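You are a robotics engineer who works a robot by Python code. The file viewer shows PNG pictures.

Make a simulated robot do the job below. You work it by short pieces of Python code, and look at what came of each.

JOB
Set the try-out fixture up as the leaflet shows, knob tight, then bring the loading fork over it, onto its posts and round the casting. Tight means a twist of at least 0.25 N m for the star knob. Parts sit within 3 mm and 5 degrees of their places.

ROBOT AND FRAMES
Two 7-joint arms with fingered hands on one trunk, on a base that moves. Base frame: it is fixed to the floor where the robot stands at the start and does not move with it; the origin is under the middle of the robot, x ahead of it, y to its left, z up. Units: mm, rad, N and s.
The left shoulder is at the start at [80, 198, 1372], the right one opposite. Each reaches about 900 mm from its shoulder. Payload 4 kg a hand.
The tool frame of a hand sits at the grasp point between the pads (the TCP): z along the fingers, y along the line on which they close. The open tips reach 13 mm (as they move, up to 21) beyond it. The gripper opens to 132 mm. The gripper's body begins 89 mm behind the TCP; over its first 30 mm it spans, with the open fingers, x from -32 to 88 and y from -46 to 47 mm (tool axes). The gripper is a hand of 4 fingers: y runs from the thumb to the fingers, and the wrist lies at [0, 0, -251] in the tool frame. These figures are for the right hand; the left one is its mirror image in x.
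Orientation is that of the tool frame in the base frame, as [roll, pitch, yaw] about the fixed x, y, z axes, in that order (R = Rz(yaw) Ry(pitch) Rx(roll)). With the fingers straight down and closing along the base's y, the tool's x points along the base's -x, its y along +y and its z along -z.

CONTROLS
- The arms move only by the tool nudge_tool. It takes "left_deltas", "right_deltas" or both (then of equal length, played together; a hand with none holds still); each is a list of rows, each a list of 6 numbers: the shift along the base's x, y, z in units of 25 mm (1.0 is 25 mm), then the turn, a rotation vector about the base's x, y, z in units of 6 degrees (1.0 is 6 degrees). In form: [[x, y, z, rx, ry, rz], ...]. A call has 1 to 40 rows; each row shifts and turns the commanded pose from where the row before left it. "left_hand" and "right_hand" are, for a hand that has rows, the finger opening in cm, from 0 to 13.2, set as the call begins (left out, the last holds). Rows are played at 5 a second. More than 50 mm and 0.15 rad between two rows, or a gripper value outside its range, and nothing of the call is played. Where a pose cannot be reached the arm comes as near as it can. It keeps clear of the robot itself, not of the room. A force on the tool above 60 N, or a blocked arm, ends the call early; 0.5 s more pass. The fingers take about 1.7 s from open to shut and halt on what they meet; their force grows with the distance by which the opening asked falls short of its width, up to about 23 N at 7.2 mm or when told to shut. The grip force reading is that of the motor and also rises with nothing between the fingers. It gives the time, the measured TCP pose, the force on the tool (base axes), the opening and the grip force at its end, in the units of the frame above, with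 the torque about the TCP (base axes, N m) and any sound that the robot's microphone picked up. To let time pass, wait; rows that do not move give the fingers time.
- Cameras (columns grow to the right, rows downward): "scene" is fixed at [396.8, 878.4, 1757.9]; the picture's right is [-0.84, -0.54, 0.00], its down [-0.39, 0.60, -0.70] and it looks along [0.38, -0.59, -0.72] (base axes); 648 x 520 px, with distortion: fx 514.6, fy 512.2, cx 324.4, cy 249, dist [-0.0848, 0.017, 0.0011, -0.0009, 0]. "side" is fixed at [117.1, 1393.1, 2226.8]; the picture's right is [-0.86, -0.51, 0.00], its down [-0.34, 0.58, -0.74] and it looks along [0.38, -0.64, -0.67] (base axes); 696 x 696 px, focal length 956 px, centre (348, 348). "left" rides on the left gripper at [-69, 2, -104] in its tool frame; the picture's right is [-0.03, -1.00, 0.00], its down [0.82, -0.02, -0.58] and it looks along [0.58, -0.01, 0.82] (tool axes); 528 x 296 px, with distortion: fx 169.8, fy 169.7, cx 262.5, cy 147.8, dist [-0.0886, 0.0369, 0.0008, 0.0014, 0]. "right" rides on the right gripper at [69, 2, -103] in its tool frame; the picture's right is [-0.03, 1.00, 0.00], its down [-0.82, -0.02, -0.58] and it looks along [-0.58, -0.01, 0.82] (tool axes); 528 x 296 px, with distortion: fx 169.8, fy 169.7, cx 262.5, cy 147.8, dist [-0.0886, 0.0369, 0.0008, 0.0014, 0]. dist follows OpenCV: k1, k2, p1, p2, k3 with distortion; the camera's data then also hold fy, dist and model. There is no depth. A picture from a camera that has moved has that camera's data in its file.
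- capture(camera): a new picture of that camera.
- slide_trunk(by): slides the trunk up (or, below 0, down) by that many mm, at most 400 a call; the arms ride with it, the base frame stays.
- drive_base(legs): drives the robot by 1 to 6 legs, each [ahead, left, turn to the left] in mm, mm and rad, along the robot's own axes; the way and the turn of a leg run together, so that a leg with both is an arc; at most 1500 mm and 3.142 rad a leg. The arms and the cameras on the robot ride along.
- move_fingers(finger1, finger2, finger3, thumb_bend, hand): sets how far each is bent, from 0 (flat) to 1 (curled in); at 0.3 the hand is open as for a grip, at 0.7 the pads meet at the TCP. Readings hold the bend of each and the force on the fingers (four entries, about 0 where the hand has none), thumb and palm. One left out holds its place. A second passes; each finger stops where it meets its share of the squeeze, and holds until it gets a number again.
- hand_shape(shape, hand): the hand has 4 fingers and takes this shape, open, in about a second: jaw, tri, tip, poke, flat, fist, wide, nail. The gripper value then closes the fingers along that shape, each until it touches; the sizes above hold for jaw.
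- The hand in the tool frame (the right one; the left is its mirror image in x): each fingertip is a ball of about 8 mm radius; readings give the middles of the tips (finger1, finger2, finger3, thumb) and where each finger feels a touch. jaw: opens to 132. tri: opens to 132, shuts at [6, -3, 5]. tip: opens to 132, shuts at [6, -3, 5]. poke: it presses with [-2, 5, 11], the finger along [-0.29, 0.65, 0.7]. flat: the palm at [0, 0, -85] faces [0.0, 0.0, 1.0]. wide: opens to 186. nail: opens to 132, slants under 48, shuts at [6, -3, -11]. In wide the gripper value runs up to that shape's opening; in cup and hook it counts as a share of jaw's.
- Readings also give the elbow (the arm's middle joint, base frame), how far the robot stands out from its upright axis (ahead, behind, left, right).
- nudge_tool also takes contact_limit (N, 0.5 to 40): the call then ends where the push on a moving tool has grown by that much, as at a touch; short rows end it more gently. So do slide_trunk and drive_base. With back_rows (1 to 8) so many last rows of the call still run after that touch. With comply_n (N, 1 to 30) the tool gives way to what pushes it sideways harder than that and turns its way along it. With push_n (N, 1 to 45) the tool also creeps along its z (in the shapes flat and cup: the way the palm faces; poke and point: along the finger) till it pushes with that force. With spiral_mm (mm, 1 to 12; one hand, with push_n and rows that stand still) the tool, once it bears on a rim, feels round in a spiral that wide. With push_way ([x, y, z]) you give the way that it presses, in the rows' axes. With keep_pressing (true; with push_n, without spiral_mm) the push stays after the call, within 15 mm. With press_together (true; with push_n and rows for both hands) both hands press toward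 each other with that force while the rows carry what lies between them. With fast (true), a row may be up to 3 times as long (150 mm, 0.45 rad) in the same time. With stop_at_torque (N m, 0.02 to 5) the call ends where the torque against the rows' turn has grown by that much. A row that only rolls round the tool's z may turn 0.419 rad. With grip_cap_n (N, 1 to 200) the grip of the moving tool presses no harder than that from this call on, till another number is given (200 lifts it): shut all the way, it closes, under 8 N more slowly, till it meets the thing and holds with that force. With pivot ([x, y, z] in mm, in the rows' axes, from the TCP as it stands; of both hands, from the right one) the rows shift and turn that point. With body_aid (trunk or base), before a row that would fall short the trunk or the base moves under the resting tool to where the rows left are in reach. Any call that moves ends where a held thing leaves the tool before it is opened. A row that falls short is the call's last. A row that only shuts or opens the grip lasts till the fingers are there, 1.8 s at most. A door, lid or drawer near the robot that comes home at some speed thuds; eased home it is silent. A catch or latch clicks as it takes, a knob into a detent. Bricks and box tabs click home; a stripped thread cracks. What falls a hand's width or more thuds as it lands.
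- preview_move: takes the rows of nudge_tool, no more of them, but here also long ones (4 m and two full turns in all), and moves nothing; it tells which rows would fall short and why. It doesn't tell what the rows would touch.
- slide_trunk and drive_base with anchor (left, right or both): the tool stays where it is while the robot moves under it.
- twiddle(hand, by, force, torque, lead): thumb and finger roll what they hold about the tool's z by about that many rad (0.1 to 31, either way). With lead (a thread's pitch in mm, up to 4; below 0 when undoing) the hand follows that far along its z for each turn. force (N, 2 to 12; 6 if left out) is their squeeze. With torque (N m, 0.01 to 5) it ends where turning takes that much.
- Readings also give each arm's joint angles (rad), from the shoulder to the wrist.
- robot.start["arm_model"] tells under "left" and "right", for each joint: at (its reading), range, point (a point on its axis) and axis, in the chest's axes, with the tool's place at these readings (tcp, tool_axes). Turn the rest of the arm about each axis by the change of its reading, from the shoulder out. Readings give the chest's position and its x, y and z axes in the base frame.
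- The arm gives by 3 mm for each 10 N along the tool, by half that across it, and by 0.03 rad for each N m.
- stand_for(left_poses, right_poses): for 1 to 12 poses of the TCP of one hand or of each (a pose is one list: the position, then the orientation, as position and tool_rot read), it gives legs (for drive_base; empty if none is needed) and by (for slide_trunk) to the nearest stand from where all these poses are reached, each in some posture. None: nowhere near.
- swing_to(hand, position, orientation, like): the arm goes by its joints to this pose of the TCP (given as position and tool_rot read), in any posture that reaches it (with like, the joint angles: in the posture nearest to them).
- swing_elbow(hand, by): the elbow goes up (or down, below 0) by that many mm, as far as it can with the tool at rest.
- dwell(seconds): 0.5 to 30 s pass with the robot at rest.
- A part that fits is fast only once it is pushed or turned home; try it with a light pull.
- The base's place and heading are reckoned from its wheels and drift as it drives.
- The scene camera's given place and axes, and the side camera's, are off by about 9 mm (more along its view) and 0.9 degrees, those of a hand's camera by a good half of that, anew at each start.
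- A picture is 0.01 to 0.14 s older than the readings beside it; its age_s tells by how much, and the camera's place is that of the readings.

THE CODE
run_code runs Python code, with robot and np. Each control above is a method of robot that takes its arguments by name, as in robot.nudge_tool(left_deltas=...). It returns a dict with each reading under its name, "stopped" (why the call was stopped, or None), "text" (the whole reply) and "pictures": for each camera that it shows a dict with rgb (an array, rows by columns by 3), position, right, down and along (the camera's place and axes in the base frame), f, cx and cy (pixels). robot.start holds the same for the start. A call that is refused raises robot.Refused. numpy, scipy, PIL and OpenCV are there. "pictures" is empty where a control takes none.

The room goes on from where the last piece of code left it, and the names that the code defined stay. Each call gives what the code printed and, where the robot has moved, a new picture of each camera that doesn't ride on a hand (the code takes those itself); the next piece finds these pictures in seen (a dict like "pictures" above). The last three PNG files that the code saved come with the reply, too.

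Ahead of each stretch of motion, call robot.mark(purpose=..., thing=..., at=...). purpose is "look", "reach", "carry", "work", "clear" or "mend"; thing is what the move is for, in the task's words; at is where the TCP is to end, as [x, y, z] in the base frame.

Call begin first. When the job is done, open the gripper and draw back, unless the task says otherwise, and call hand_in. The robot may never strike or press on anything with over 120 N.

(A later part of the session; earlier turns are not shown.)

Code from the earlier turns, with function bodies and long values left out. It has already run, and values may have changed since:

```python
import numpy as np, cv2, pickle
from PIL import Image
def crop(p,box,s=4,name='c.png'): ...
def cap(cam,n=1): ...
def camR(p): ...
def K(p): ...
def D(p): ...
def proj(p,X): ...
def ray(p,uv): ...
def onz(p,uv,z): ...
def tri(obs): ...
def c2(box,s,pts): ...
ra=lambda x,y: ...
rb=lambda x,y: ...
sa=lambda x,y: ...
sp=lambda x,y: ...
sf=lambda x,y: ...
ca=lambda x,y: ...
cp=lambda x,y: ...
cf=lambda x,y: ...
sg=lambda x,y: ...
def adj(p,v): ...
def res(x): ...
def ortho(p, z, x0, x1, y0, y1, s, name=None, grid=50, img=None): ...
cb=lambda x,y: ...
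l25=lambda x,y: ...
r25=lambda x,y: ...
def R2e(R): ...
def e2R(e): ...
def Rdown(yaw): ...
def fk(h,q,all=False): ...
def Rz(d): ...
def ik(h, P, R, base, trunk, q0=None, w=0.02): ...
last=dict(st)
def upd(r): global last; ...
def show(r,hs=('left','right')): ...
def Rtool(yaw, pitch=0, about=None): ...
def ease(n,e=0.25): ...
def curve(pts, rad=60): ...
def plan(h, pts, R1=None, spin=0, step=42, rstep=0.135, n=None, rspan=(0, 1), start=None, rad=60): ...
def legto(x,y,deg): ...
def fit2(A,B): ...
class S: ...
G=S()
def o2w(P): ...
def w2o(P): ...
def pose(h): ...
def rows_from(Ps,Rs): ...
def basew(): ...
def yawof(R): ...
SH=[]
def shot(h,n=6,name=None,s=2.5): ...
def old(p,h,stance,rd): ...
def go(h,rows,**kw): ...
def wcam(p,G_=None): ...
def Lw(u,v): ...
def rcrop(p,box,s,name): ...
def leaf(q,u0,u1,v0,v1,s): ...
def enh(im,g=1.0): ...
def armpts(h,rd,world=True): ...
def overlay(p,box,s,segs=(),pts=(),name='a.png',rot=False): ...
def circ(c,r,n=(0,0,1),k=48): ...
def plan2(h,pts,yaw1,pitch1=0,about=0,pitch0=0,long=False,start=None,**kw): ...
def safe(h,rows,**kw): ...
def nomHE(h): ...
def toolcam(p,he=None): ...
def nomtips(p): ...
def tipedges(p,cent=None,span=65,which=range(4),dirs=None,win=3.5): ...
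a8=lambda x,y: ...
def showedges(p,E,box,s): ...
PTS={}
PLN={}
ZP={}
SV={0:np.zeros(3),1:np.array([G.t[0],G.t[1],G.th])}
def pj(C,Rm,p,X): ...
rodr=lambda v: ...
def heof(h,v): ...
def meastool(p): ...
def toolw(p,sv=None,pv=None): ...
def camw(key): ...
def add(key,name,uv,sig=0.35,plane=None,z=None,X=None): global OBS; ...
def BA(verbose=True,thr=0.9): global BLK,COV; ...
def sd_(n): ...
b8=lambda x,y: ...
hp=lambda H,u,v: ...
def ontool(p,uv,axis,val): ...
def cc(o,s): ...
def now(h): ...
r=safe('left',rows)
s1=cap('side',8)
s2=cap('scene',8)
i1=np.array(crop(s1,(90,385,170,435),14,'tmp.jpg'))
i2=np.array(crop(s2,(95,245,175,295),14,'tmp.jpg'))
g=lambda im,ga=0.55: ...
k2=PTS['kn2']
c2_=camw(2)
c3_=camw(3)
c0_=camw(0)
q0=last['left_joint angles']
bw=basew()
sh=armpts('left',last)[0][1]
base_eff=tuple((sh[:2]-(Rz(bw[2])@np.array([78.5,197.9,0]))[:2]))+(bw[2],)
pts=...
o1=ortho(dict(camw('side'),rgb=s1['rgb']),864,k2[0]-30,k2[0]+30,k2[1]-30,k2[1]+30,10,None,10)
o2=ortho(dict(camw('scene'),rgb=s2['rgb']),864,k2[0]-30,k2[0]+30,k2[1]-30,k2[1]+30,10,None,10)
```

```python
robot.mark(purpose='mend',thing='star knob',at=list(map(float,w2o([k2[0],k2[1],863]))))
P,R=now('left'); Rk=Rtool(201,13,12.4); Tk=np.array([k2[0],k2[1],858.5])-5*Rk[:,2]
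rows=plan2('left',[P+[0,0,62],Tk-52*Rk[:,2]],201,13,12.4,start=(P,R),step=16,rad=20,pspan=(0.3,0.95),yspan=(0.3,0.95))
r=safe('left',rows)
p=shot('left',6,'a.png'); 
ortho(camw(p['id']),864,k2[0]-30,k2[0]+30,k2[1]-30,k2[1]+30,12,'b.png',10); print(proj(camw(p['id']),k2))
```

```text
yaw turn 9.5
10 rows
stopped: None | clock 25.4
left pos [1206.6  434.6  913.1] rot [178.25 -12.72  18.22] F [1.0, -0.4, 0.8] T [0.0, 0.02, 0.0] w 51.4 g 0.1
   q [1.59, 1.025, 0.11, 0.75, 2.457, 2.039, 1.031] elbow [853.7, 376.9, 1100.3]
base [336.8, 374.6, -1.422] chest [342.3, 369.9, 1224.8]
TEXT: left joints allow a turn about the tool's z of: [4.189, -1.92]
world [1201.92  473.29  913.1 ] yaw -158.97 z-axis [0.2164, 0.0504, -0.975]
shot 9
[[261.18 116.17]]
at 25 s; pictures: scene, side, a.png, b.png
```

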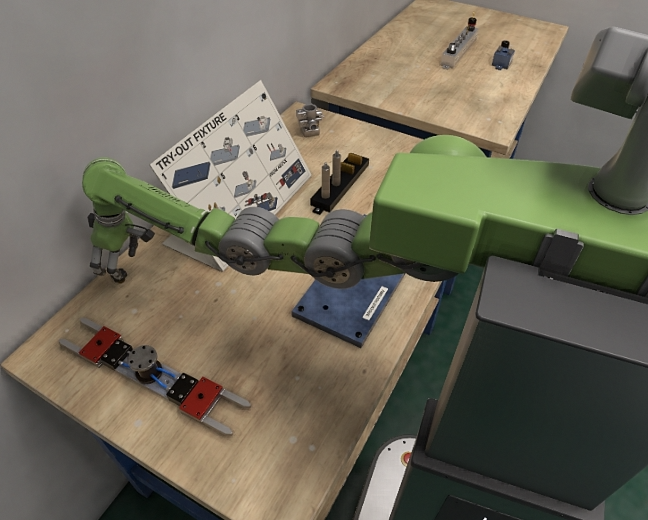

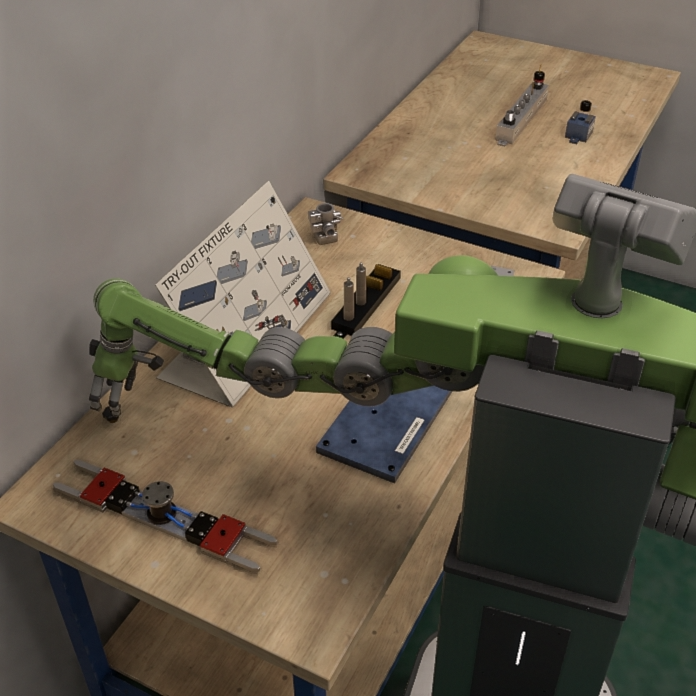

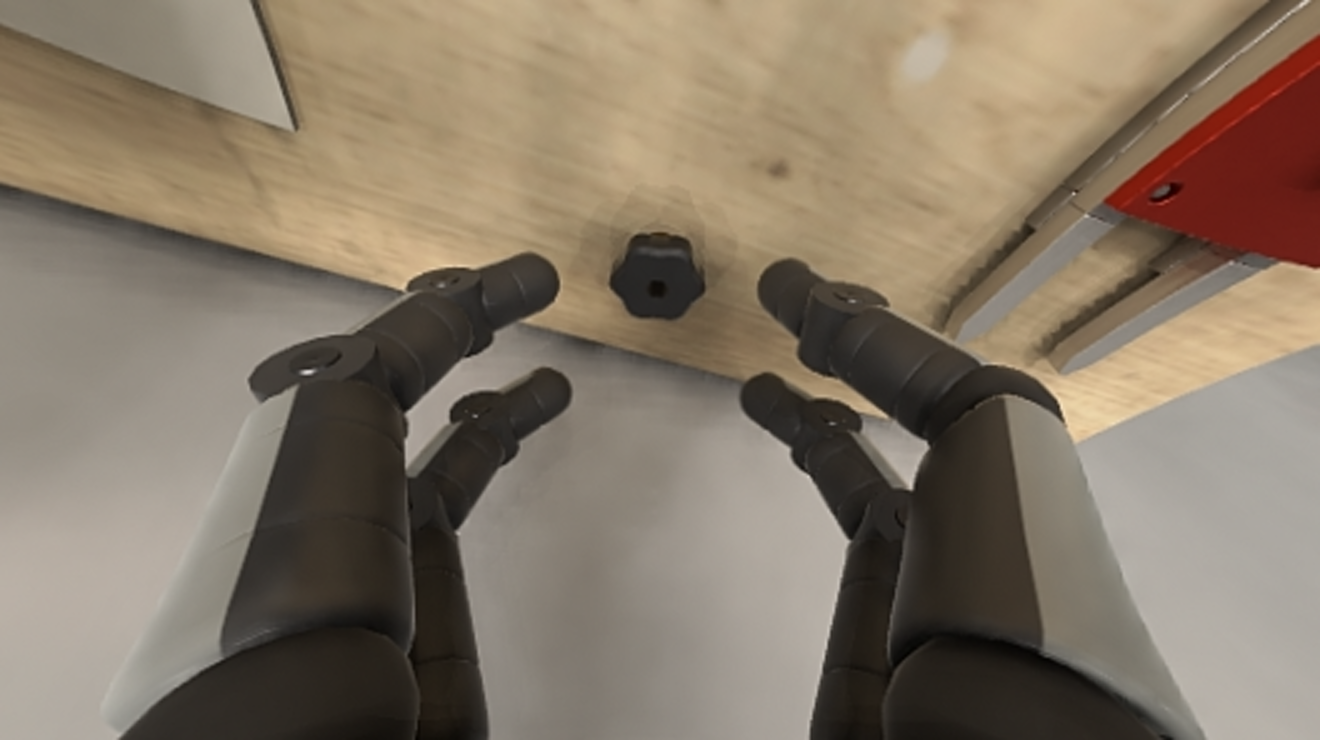

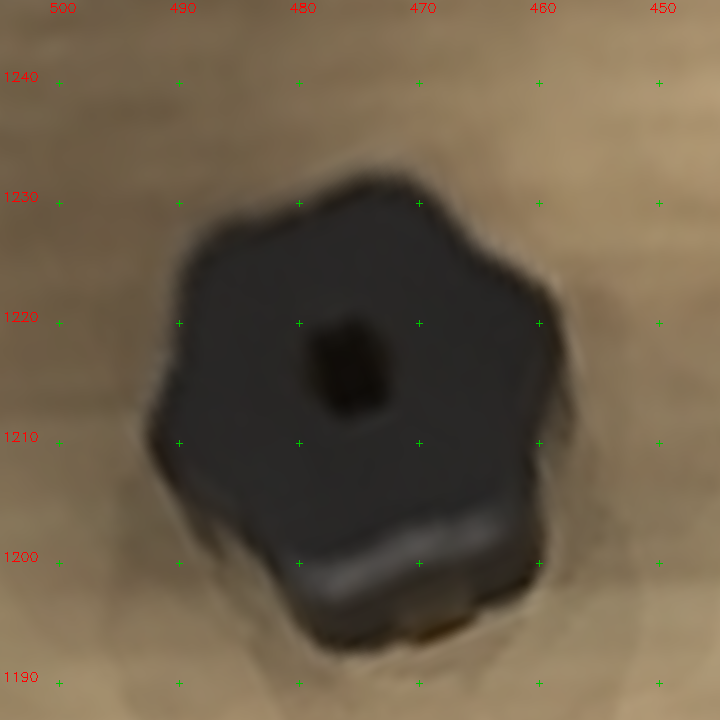

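```python
def o2uv(cam,z,x1,y1,s,col,row): return proj(cam,[[x1-(row+0.5)/s,y1-(col+0.5)/s,z]])[0]
add(9,'kn2',o2uv(camw(9),864,k2[0]+30,k2[1]+30,12,349,368),0.25); add(9,'s6',l25(925,56),0.5); add(9,'k3',l25(777,169),0.5); add(9,'r1a',l25(1121,214),0.8)
BA(); k2=PTS['kn2']; print(k2)
P,R=now('left'); Tk=np.array([k2[0],k2[1],k2[2]-6.3])-5*Rk[:,2]; print(P,Tk,R.T@(Tk-P))
rows=plan('left',[Tk],R1=Rk,start=(P,R),step=8)
r=safe('left',rows,contact_limit=4)
p=shot('left',6); crop(p,(200,90,330,190),10,'b.png'); print(ontool(p,[(262,130)],2,-1))
```

```text
it 6 cost 160.4 nobs 175 tip r,dz [ 8.3  -0.15]
left [ 6.1  -2.12  5.51] [-0.67 -0.32  0.11] sd [0.4  0.34 0.53] [0.12 0.15 0.1 ]
right [-4.61  0.04  2.89] [ 0.61  0.1  -0.26] sd [0.49 0.5  0.59] [0.13 0.14 0.17]
stance [ 17.69 -20.09   2.83] planes {'t': 839.7, 'n': 866.8, 'p': 859.5, 'b': 860.9, 'L': 1105.1, 'f': 911.9, 'r': 868.8, 'o': 985.7, 'red': 863.6, 'knz': 865.5}
outliers [(2, 's15', [-1.3, -1.1]), (6, 'r1a', [1.2, 0.1]), (6, 'r1d', [1.0, -0.3]), (4, 'g11', [-1.2, 0.2]), (5, 'g11', [2.4, -1.3]), (7, 'r1d', [-1.0, -0.4]), (8, 'kn2', [0.9, -1.3]), (9, 'r1a', [-1.8, -2.0])]
[1215.2   475.45  865.48]
[1202.39  472.68  912.77] [1214.1   475.21  864.05] [ 0.88  0.29 50.16]
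8 rows
stopped: None | clock 27.9
left pos [1219.5  437.1  864.5] rot [177.85 -13.01  18.79] F [0.0, -0.1, 0.0] T [-0.01, 0.01, 0.01] w 51.4 g 0.1
   q [1.59, 1.115, -0.031, 0.621, 2.59, 1.778, 1.171] elbow [858.3, 374.4, 1105.3]
base [336.8, 374.6, -1.422] chest [342.2, 369.9, 1224.8]
TEXT: left joints allow a turn about the tool's z of: [4.189, -1.745]
world [1214.12  476.71  864.5 ] yaw -158.38 z-axis [0.2229, 0.0479, -0.9737]
shot 10
[[-9.86  0.36 -1.  ]]
at 28 s; pictures: scene, side, b.png
```

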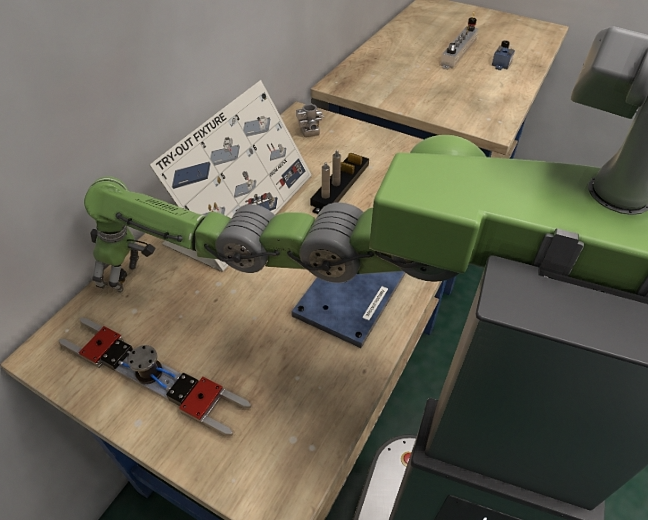

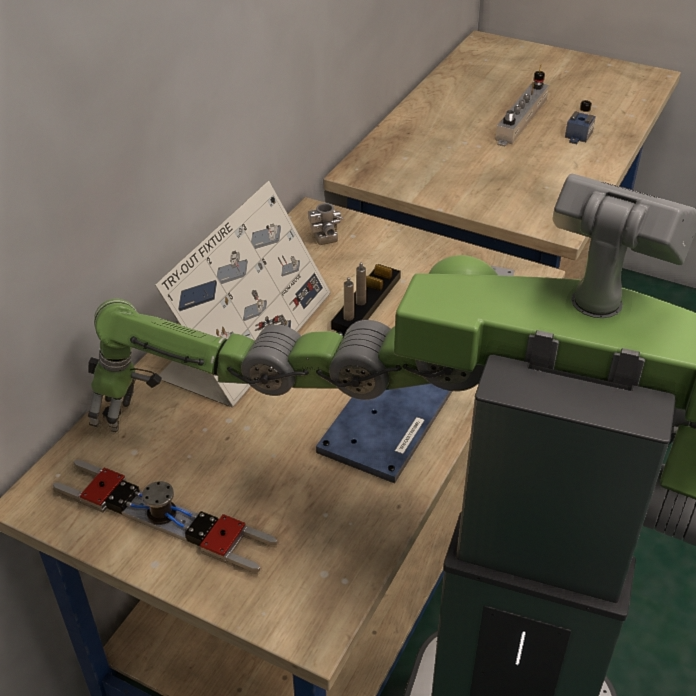

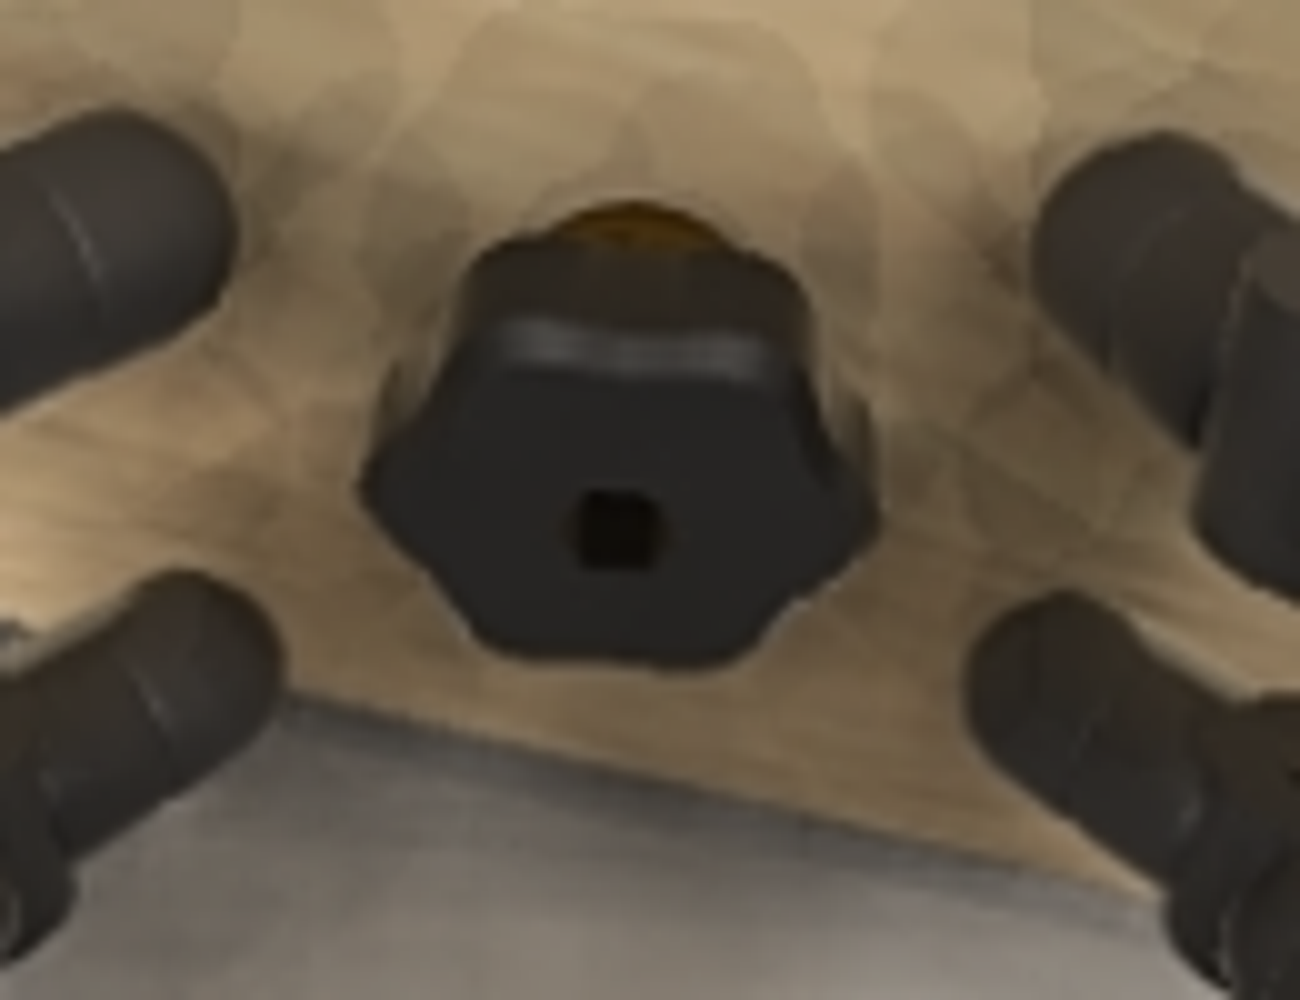

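```python
a=cc((200,90),10); add(10,'kn2',a(618,529),0.25); BA(False); k2=PTS['kn2']
P,R=now('left'); print(k2,ZP['t'],P,'top centre in tool',R.T@(k2-P),'rim centre in tool',R.T@(k2-[0,0,6]-P))
def star(c,ang,z,ro=17.5,ri=14.5):
    t=np.linspace(0,2*np.pi,73); rr=(ro+ri)/2+(ro-ri)/2*np.cos(6*(t-np.radians(ang))); return np.c_[c[0]+rr*np.cos(t),c[1]+rr*np.sin(t),np.full(73,z)]
overlay(camw(10),(200,90,330,190),10,[star(k2,111,k2[2]-1.5),star(k2,111,k2[2]-12),circ([k2[0],k2[1],ZP['t']],9),circ(k2,3.5)],[P+R@t for t in nomtips(SH[10])],'a.png');
```

```text
[1215.21  475.59  865.33] 839.6505128853565 [1215.09  476.17  864.73] top centre in tool [ 0.04  0.6  -0.59] rim centre in tool [-1.31  0.39  5.26]
at 28 s; pictures: a.png
```

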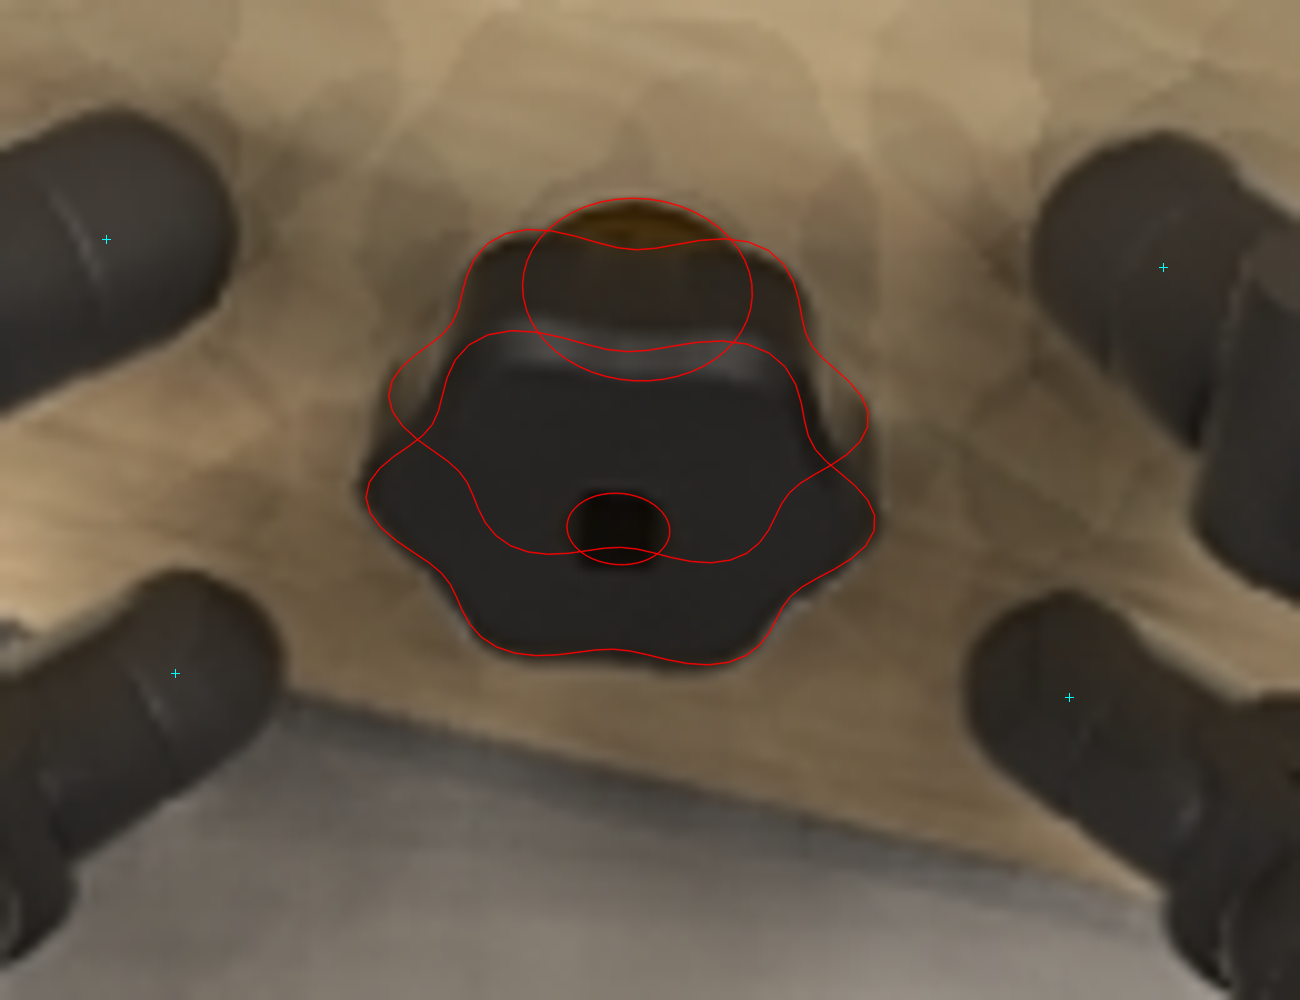

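```python
Z=[0.0]*6
r=go('left',[Z]*4,left_hand=0,grip_cap_n=7.5)
print(r['left_fingertips'],r['left_finger forces'],r['left_bend']); print([k for k in r if 'touch' in k],[r[k] for k in r if 'touch' in k])
p=shot('left',6); overlay(camw(p['id']),(200,90,330,190),10,[star(k2,111,k2[2]-1.5),star(k2,111,k2[2]-12),circ([k2[0],k2[1],ZP['t']],9),circ(k2,3.5)],[],'a.png');
```

```text
stopped: None | clock 30.1
left pos [1219.6  437.2  864.5] rot [177.96 -13.01  18.68] F [-0.2, 0.2, 0.0] T [-0.02, -0.01, -0.01] w 15.7 g 5.1
   q [1.59, 1.114, -0.03, 0.623, 2.59, 1.778, 1.169] elbow [858.3, 374.4, 1105.3]
base [336.8, 374.6, -1.422] chest [342.3, 369.8, 1224.8]
TEXT: left joints allow a turn about the tool's z of: [4.189, -1.745]
world [1214.34  476.86  864.5 ] yaw -158.5 z-axis [0.2223, 0.0493, -0.9737]
[[-17.8, 16.4, 4.4], [17.9, 16.8, 5.0], [17.7, -14.7, 5.4], [-18.7, -14.1, 4.7]] [4.1, 4.6, 3.7, 0.0, 4.8, 0.0] [0.65, 0.65, 0.66, 0.66]
['left_touch'] [[[-14.4, 12.4, 5.8], [14.3, 12.3, 5.1], [14.5, -10.6, 3.5], [-15.1, -10.7, 5.0]]]
shot 11
at 30 s; pictures: scene, side, a.png
```

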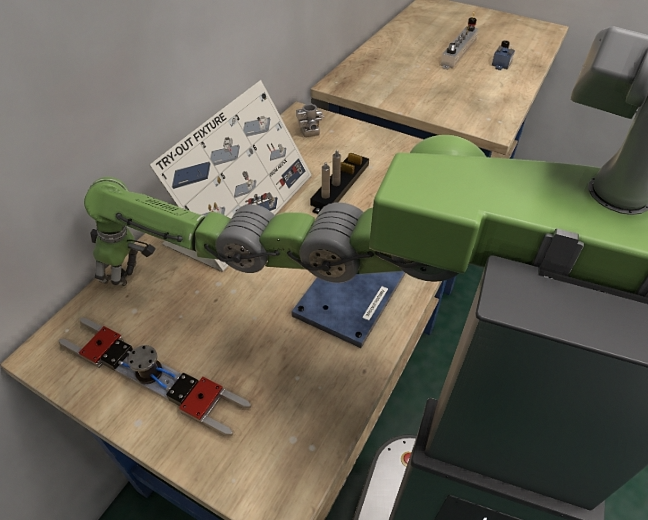

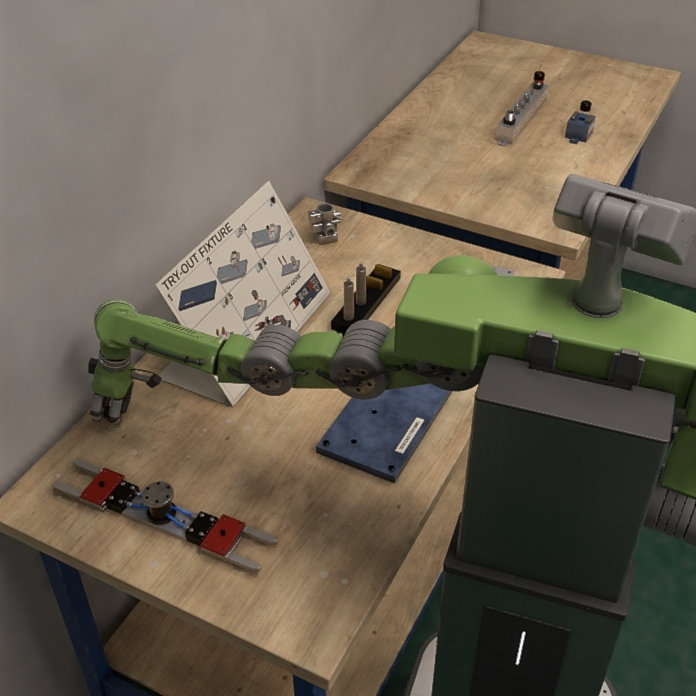

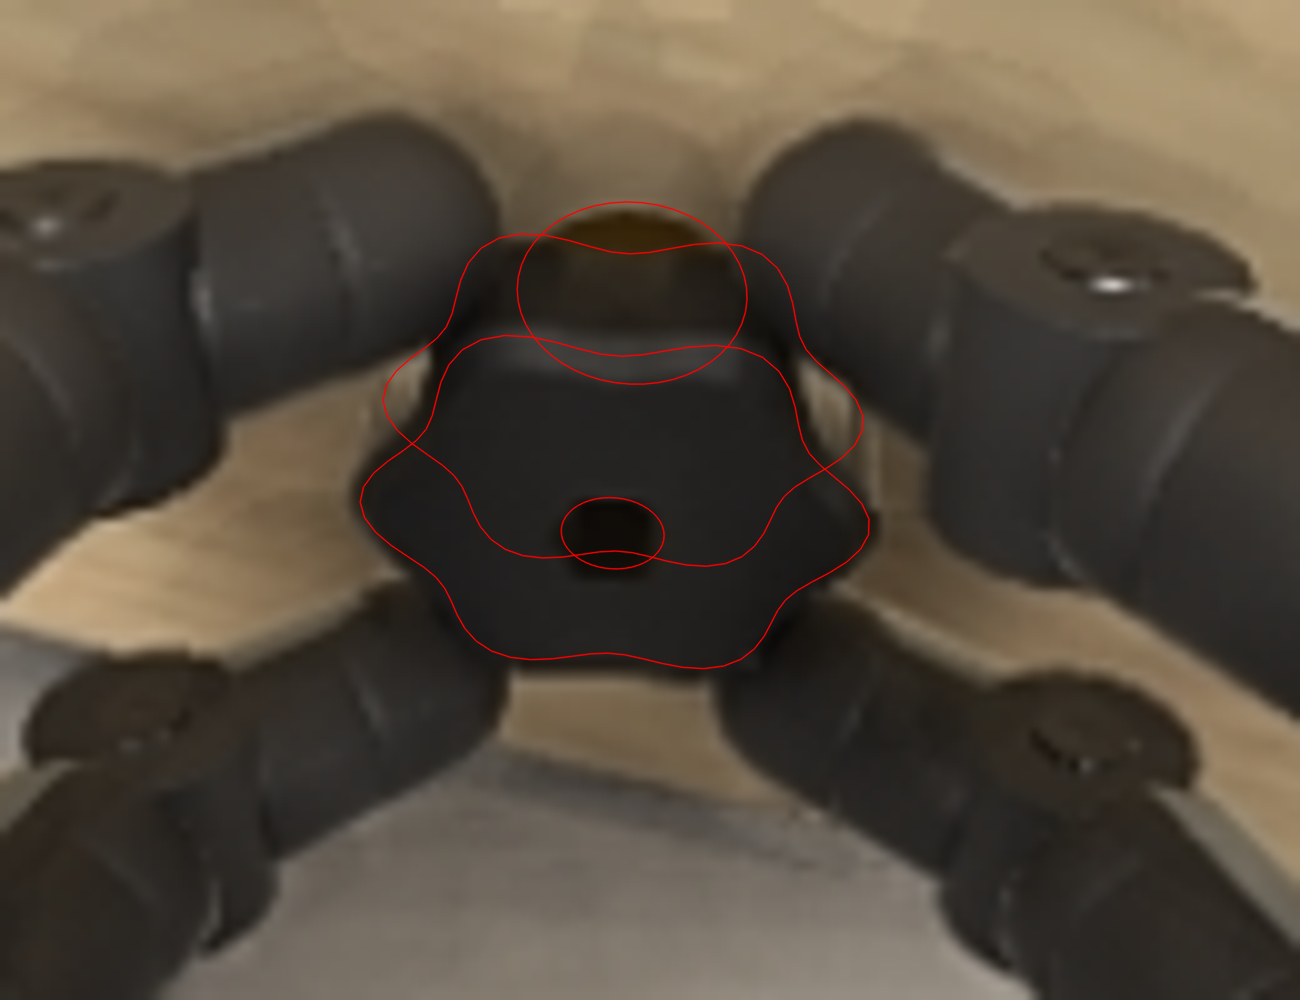

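```python
KT=dict(P=now('left')[0],R=now('left')[1]); KT['top']=KT['R'].T@(k2-KT['P']); KT['up']=KT['R'].T@np.array([0,0,1.]); print(KT['top'],KT['up'])
for n in('ctop','post1','post2','nh1','nh2','nh3','hA','hB','studtop'): print(n,PTS[n])
jobs=[('right','nest',[703,-283,858],100),('right','nest up',[703,-283,960],100),('right','stud',[757,56,930],3),('right','jaw',[953,-180,900],3),('right','cast',[1172,-274,935],48),('right','cast up',[1150,-270,1020],48),('right','castpl',[760,56,990],93),('right','postB',[757,296,990],3),('left','knob',[713,53,905],183)]
for base in ((325,-170,50),(330,-170,60),(335,-230,60),(340,-200,70),(330,-120,60)):
  for tz in (1372,1280):
    out=[]
    for h,n,pos,yaw in jobs:
        q,e,pts=ik(h,pos,Rdown(yaw),base,tz)
        out.append('%s %d/%d%s'%(n,np.linalg.norm((pts[5]-pts[1])[:2]),np.linalg.norm(pts[5]-pts[1]),'' if e<1 else ' X%.0f'%e))
    print(base,tz,' | '.join(out))
```

```text
[ 0.25  0.98 -0.81] [ 0.22  0.03 -0.97]
ctop [1172.76 -275.99  934.14]
post1 [945.74  -2.54 985.79]
post2 [948.4  -60.86 985.79]
nh1 [ 710.89 -348.94  866.74]
nh2 [ 746.86 -342.43  866.73]
nh3 [ 724.   -320.1   866.74]
hA [762.64 207.24 859.5 ]
hB [757.69 297.19 859.49]
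studtop [712.66  53.46 901.52]
(325, -170, 50) 1372 nest 182/320 | nest up 182/243 | stud 372/418 | jaw 430/483 | cast 620/647 X17 | cast up 624/632 | castpl 374/396 | postB 580/594 | knob 490/535
(325, -170, 50) 1280 nest 182/250 | nest up 152/177 X34 | stud 372/385 | jaw 430/449 | cast 640/647 X4 | cast up 624/624 | castpl 359/363 X22 | postB 580/581 | knob 490/505
(330, -170, 60) 1372 nest 182/320 | nest up 182/243 | stud 336/386 | jaw 413/468 | cast 620/647 X10 | cast up 613/622 | castpl 338/362 | postB 541/557 | knob 518/561
(330, -170, 60) 1280 nest 182/250 | nest up 152/177 X34 | stud 336/350 | jaw 413/433 | cast 636/643 | cast up 613/613 | castpl 312/317 X29 | postB 541/543 | knob 518/532
(335, -230, 60) 1372 nest 159/307 | nest up 159/226 | stud 380/426 | jaw 415/470 | cast 619/647 X5 | cast up 605/613 | castpl 382/404 | postB 595/609 | knob 523/565
(335, -230, 60) 1280 nest 159/233 | nest up 123/153 X36 | stud 380/393 | jaw 415/435 | cast 627/634 | cast up 605/605 | castpl 371/374 X20 | postB 595/596 | knob 523/537
(340, -200, 70) 1372 nest 175/316 | nest up 175/238 | stud 322/375 | jaw 401/457 | cast 619/647 X3 | cast up 602/611 | castpl 324/350 | postB 530/546 | knob 543/584
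(340, -200, 70) 1280 nest 175/244 | nest up 142/169 X35 | stud 322/337 | jaw 401/421 | cast 625/632 | cast up 602/602 | castpl 295/301 X30 | postB 530/532 | knob 543/557
(330, -120, 60) 1372 nest 209/336 | nest up 209/264 | stud 299/355 | jaw 414/469 | cast 620/647 X15 | cast up 621/629 | castpl 301/329 | postB 496/513 | knob 515/558
(330, -120, 60) 1280 nest 209/270 | nest up 190/209 X29 | stud 299/315 | jaw 414/433 | cast 640/647 X2 | cast up 621/621 | castpl 269/275 X31 | postB 496/498 | knob 515/529
at 30 s; pictures: none, as the robot has not moved
```

```python
def equiv(pos,R,base,tz):
    b=basew(); B=Rz(b[2]-base[2]); return B@(np.array(pos,float)-[base[0],base[1],tz])+[b[0],b[1],last['chest position'][2]],B@R
def prev_seq(h,seq,base,tz):
    Ps=[pose(h)[0]];Rs=[pose(h)[1]]
    for pos,R in seq:
        a,b=equiv(pos,R,base,tz); Ps.append(a); Rs.append(b)
    return robot.preview_move(**{h+'_deltas':rows_from(np.array(Ps),Rs)})['text'].split('\n')[0]
for base in ((336,-190,65),(332,-150,62)):
    print(base,prev_seq('right',[([720,-230,990],Rdown(90)),([703,-283,960],Rdown(100)),([703,-283,858],Rdown(100)),([703,-283,950],Rdown(100)),([800,-100,960],Rdown(50)),([757,56,950],Rdown(3)),([757,56,880],Rdown(3)),([757,56,1000],Rdown(3)),([953,-180,1000],Rdown(3)),([953,-180,900],Rdown(3)),([953,-180,1040],Rdown(48)),([760,56,1040],Rdown(93))],base,1420))
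```

```text
(336, -190, 65) right hand would fall short: row 1, 2, 3, 4, 5 (row 1: the arm would meet the robot's body; short by 268.0 mm and 0.401 rad; another posture of the arm reaches the last pose; with body_aid the robot looks for a place from which the rows are in reach)
(332, -150, 62) right hand would fall short: row 1, 2, 3, 4, 5 (row 1: the arm would meet the robot's body; short by 287.0 mm and 0.454 rad; another posture of the arm reaches the last pose; with body_aid the robot looks for a place from which the rows are in reach)
at 30 s; pictures: scene, side
```

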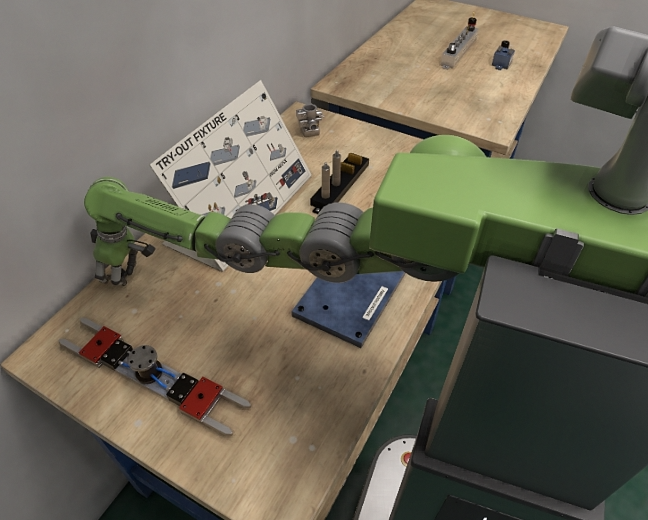

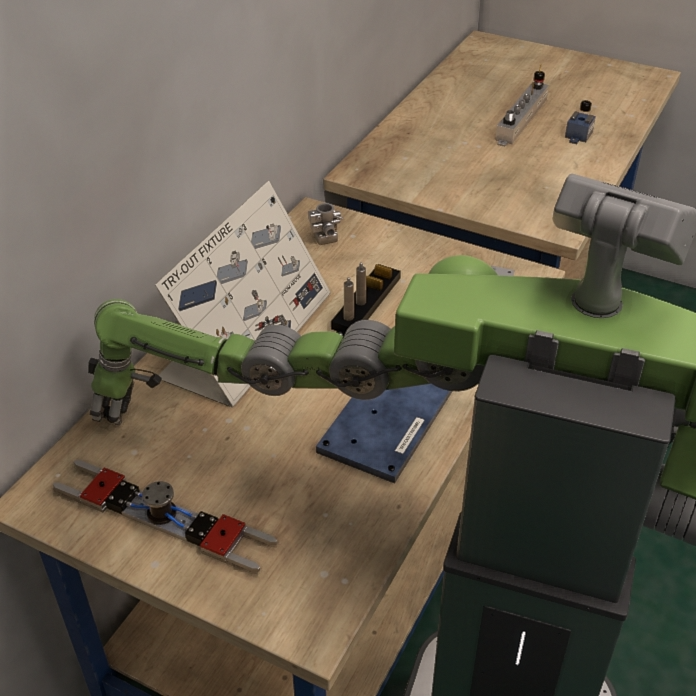

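```python
import re
def rf(h,phi,d,z,yaw,tz):
    s=-1 if h=='right' else 1
    pos=np.array([78+d*np.cos(np.radians(phi)),198*s+d*np.sin(np.radians(phi)),z]); return equiv(pos,Rdown(yaw),(0,0,0),tz)
def firstfail(h,seq):
    Ps=[pose(h)[0]]+[s[0] for s in seq]; Rs=[pose(h)[1]]+[s[1] for s in seq]
    t=robot.preview_move(**{h+'_deltas':rows_from(np.array(Ps),Rs)})['text'].split('\n')[0]
    m=re.search(r'\(row (\d+): ([^;]*)',t); return (int(m.group(1))-1,m.group(2)) if m else (None,'ok')
for z in (858,950):
  for phi in (-95,-80,-65,-50,-30,0):
    ds=[400,400,340,310,280,260,240,220,200,180,160]
    seq=[rf('right',phi/2,400,z,40,1420)]+[rf('right',phi,d,z,40,1420) for d in ds[1:]]
    i,why=firstfail('right',seq); print(z,phi,None if i is None else ds[i],why)
```

```text
858 -95 None ok
858 -80 None ok
858 -65 None ok
858 -50 160 the arm would meet the robot's body
858 -30 200 the arm would meet the robot's body
858 0 None ok
950 -95 None ok
950 -80 None ok
950 -65 None ok
950 -50 220 the arm would meet the robot's body
950 -30 260 the arm would meet the robot's body
950 0 None ok
at 30 s; pictures: scene, side
```

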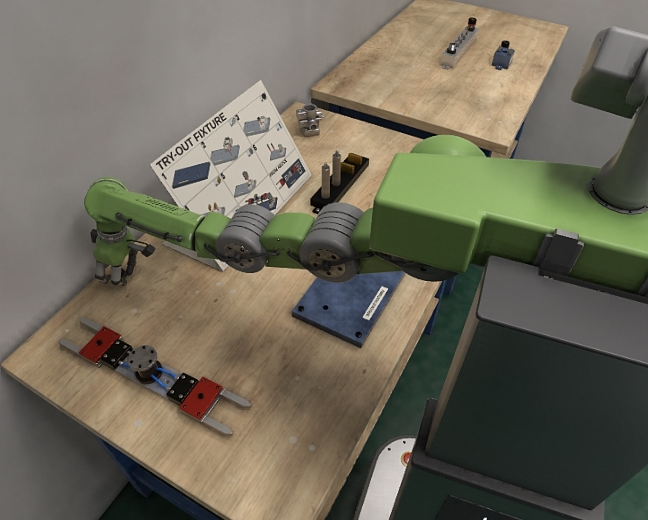

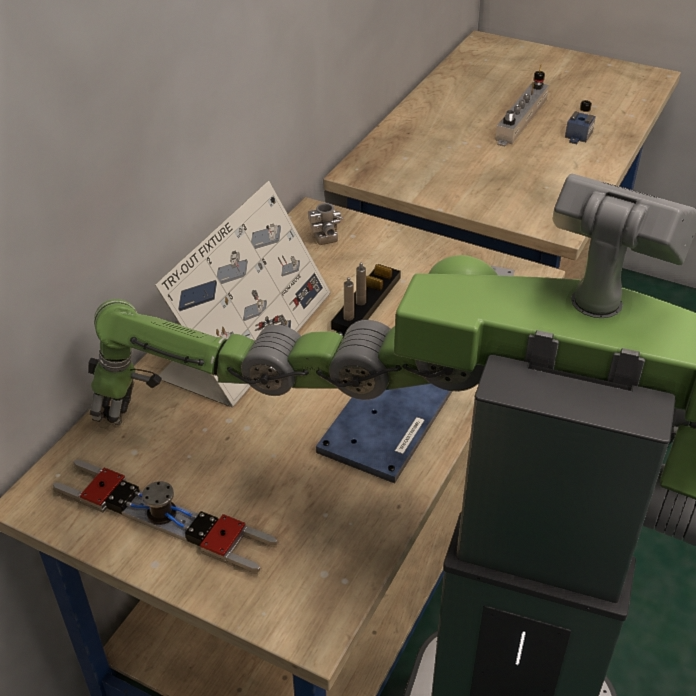

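```python
robot.mark(purpose='carry',thing='star knob',at=list(map(float,w2o([570,0,1030]))))
r=upd(robot.slide_trunk(by=195)); show(r,('left',)); print(r['left_finger forces'])
P,R=pose('left')
def swing(h,pts,dyaw,step=45,rad=150,rspan=(0,1),start=None,rstep=0.14):
    P,R=start if start is not None else pose(h); return plan(h,pts,R1=Rz(dyaw)@R,spin=dyaw,step=step,rad=rad,rspan=rspan,start=(P,R),rstep=rstep)
rows=swing('left',[[1000,450,P[2]],[830,110,1045],[575,-10,1030]],-85)
r=safe('left',rows); print(r['left_finger forces'])
p=shot('left',6,'b.png'); crop(p,(200,90,330,190),10,'a.png');
```

```text
stopped: None | clock 32.9
left pos [1219.9  437.3 1059.3] rot [177.96 -13.01  18.68] F [0.1, -0.1, -0.5] T [-0.02, 0.01, 0.03] w 15.7 g 5.0
   q [1.59, 1.098, 0.019, 0.597, 2.587, 1.787, 1.168] elbow [856.6, 376.8, 1298.1]
base [336.8, 374.6, -1.422] chest [341.9, 369.3, 1416.6]
[4.3, 4.7, 3.8, 0.0, 4.8, 0.1]
23 rows
stopped: None | clock 38.5
left pos [ 558.1  -21.  1030.7] rot [177.9  -13.01 -66.23] F [-0.7, -0.3, 0.3] T [0.01, 0.02, -0.03] w 14.6 g 5.4
   q [-0.164, -0.419, 0.728, 1.899, 1.997, 2.618, 0.881] elbow [545.2, 303.2, 1124.3]
base [336.8, 374.6, -1.422] chest [338.8, 367.6, 1426.2]
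TEXT: left joints allow a turn about the tool's z of: [4.189, -2.269]
world [ 576.21  -13.37 1030.7 ] yaw 116.59 z-axis [0.068, -0.2175, -0.9737]
[5.8, 5.8, 5.4, 0.0, 5.2, 0.1]
shot 12
at 39 s; pictures: scene, side, b.png, a.png
```

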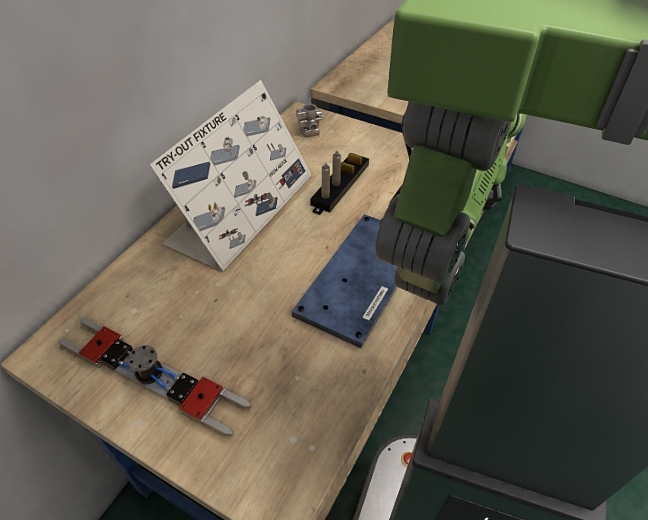

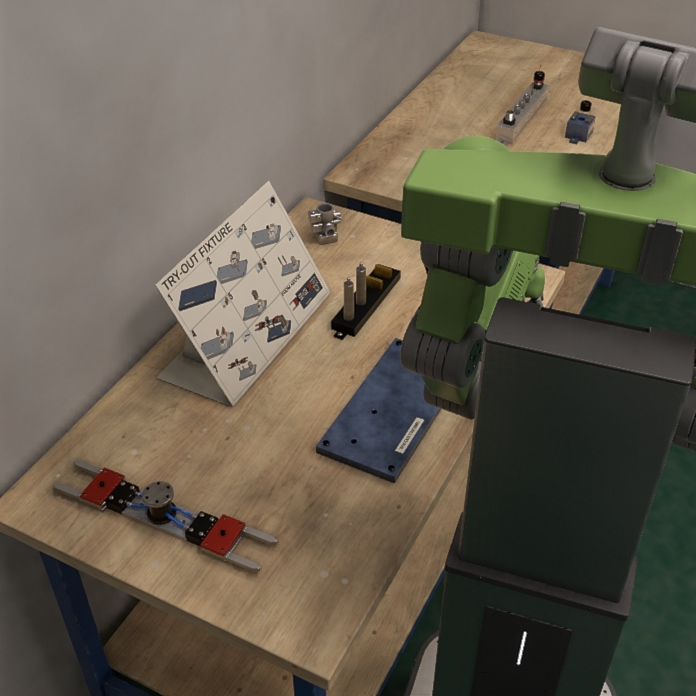

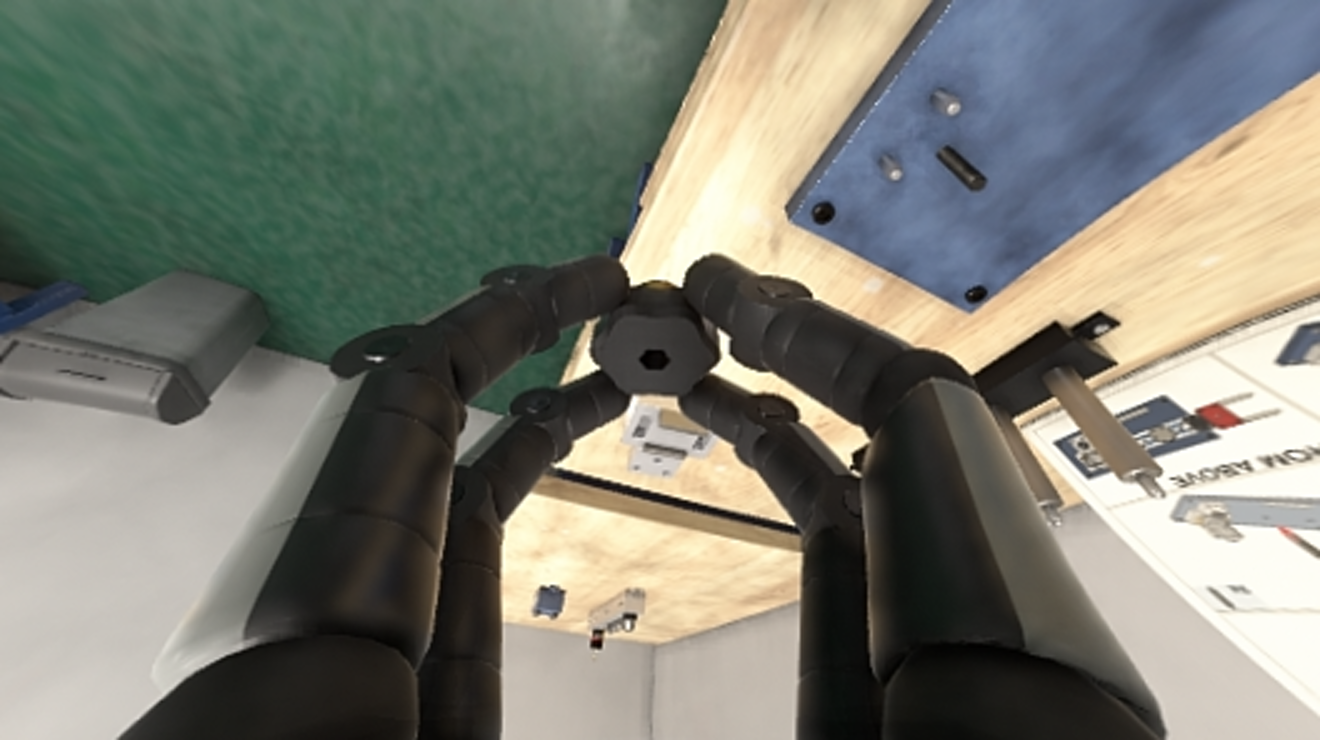

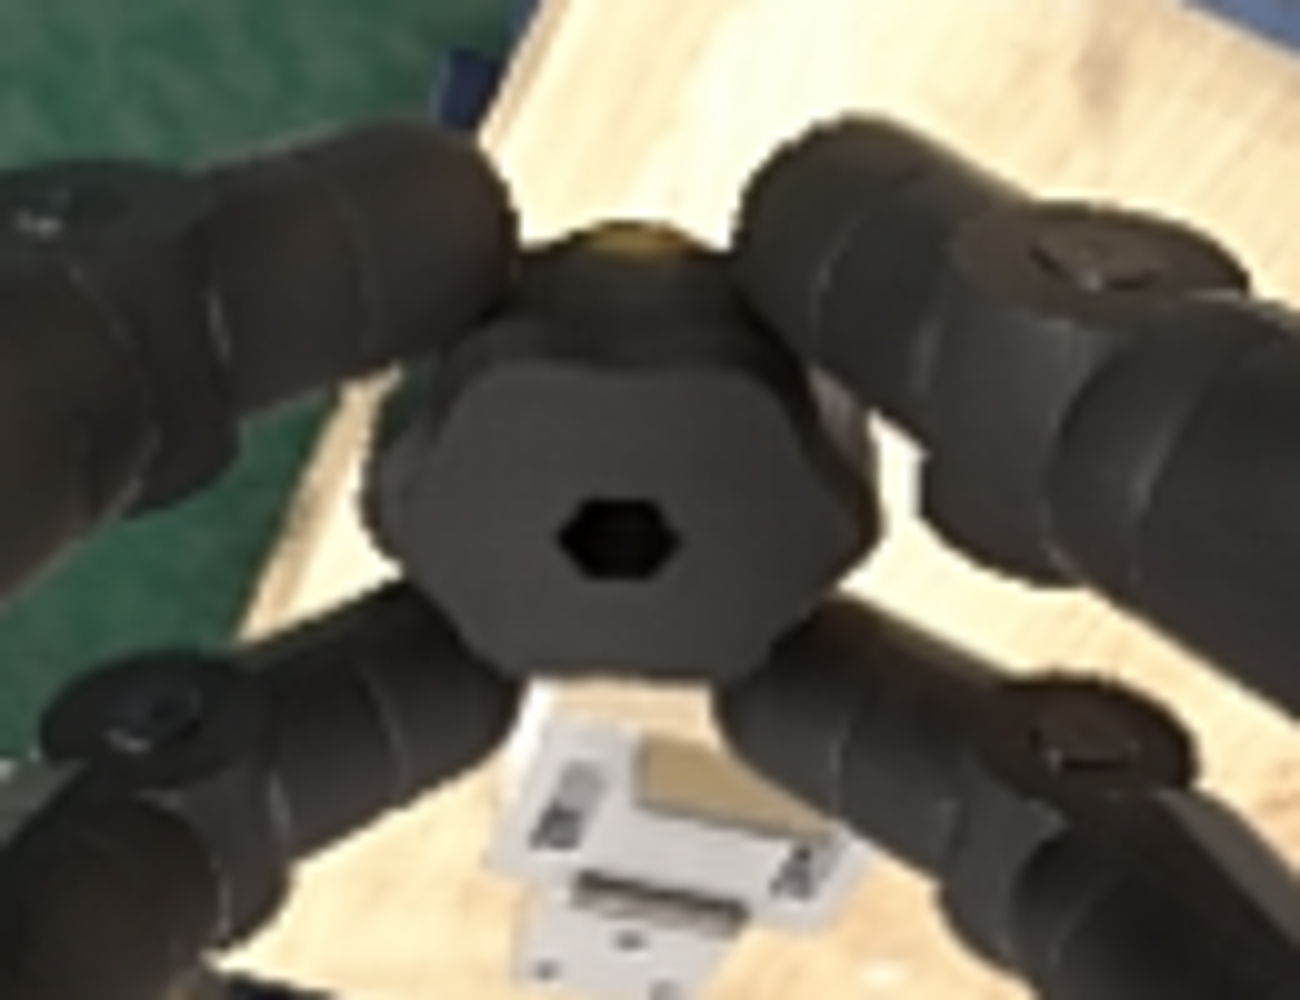

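```python
crop(SH[12],(300,20,480,220),6.5,'a.png')
def drive_to(x,y,deg):
    o=w2o([x,y,0]); leg=legto(o[0],o[1],deg-G.th); print('leg',leg)
    r=upd(robot.drive_base(legs=[leg])); show(r)
    s_=G.stance+1; SV[s_]=SV[G.stance].copy(); G.stance=s_; return r
robot.mark(purpose='reach',thing='nest',at=list(map(float,w2o([703,-283,858]))))
r=drive_to(341,-165,62); print(basew(),r['left_finger forces'])
p=shot('right',8,'b.png'); q=shot('left',4,'c.png')
```

```text
leg [107.98029272515853, -690.1279127386048, 2.4548258015287474]
stopped: None | clock 45.2
left pos [ 371.8  276.7 1030.2] rot [177.96 -13.12  75.92] F [0.2, 1.1, -1.3] T [0.01, 0.0, 0.01] w 13.9 g 5.1
   q [-0.164, -0.421, 0.728, 1.899, 1.997, 2.618, 0.881] elbow [183.0, 11.9, 1124.6]
right pos [ 709.    50.2 1012.7] rot [ 179.97   -0.06 -119.18] F [-0.5, -1.1, 0.8] T [-0.01, 0.01, -0.04] w 131.4 g 0.1
   q [0.164, -0.574, 1.086, 1.541, 1.876, 2.829, 0.141] elbow [526.9, -173.8, 1154.5]
base [303.3, -167.5, 1.061] chest [303.9, -164.0, 1425.2]
TEXT: cut short: leg 1
(np.float64(328.94010988759584), np.float64(-172.23902963150775), np.float64(63.6142626635667)) [4.4, 5.5, 4.5, 0.1, 5.6, 0.0]
shot 13
shot 14
at 45 s; pictures: scene, side, a.png, b.png, c.png
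```

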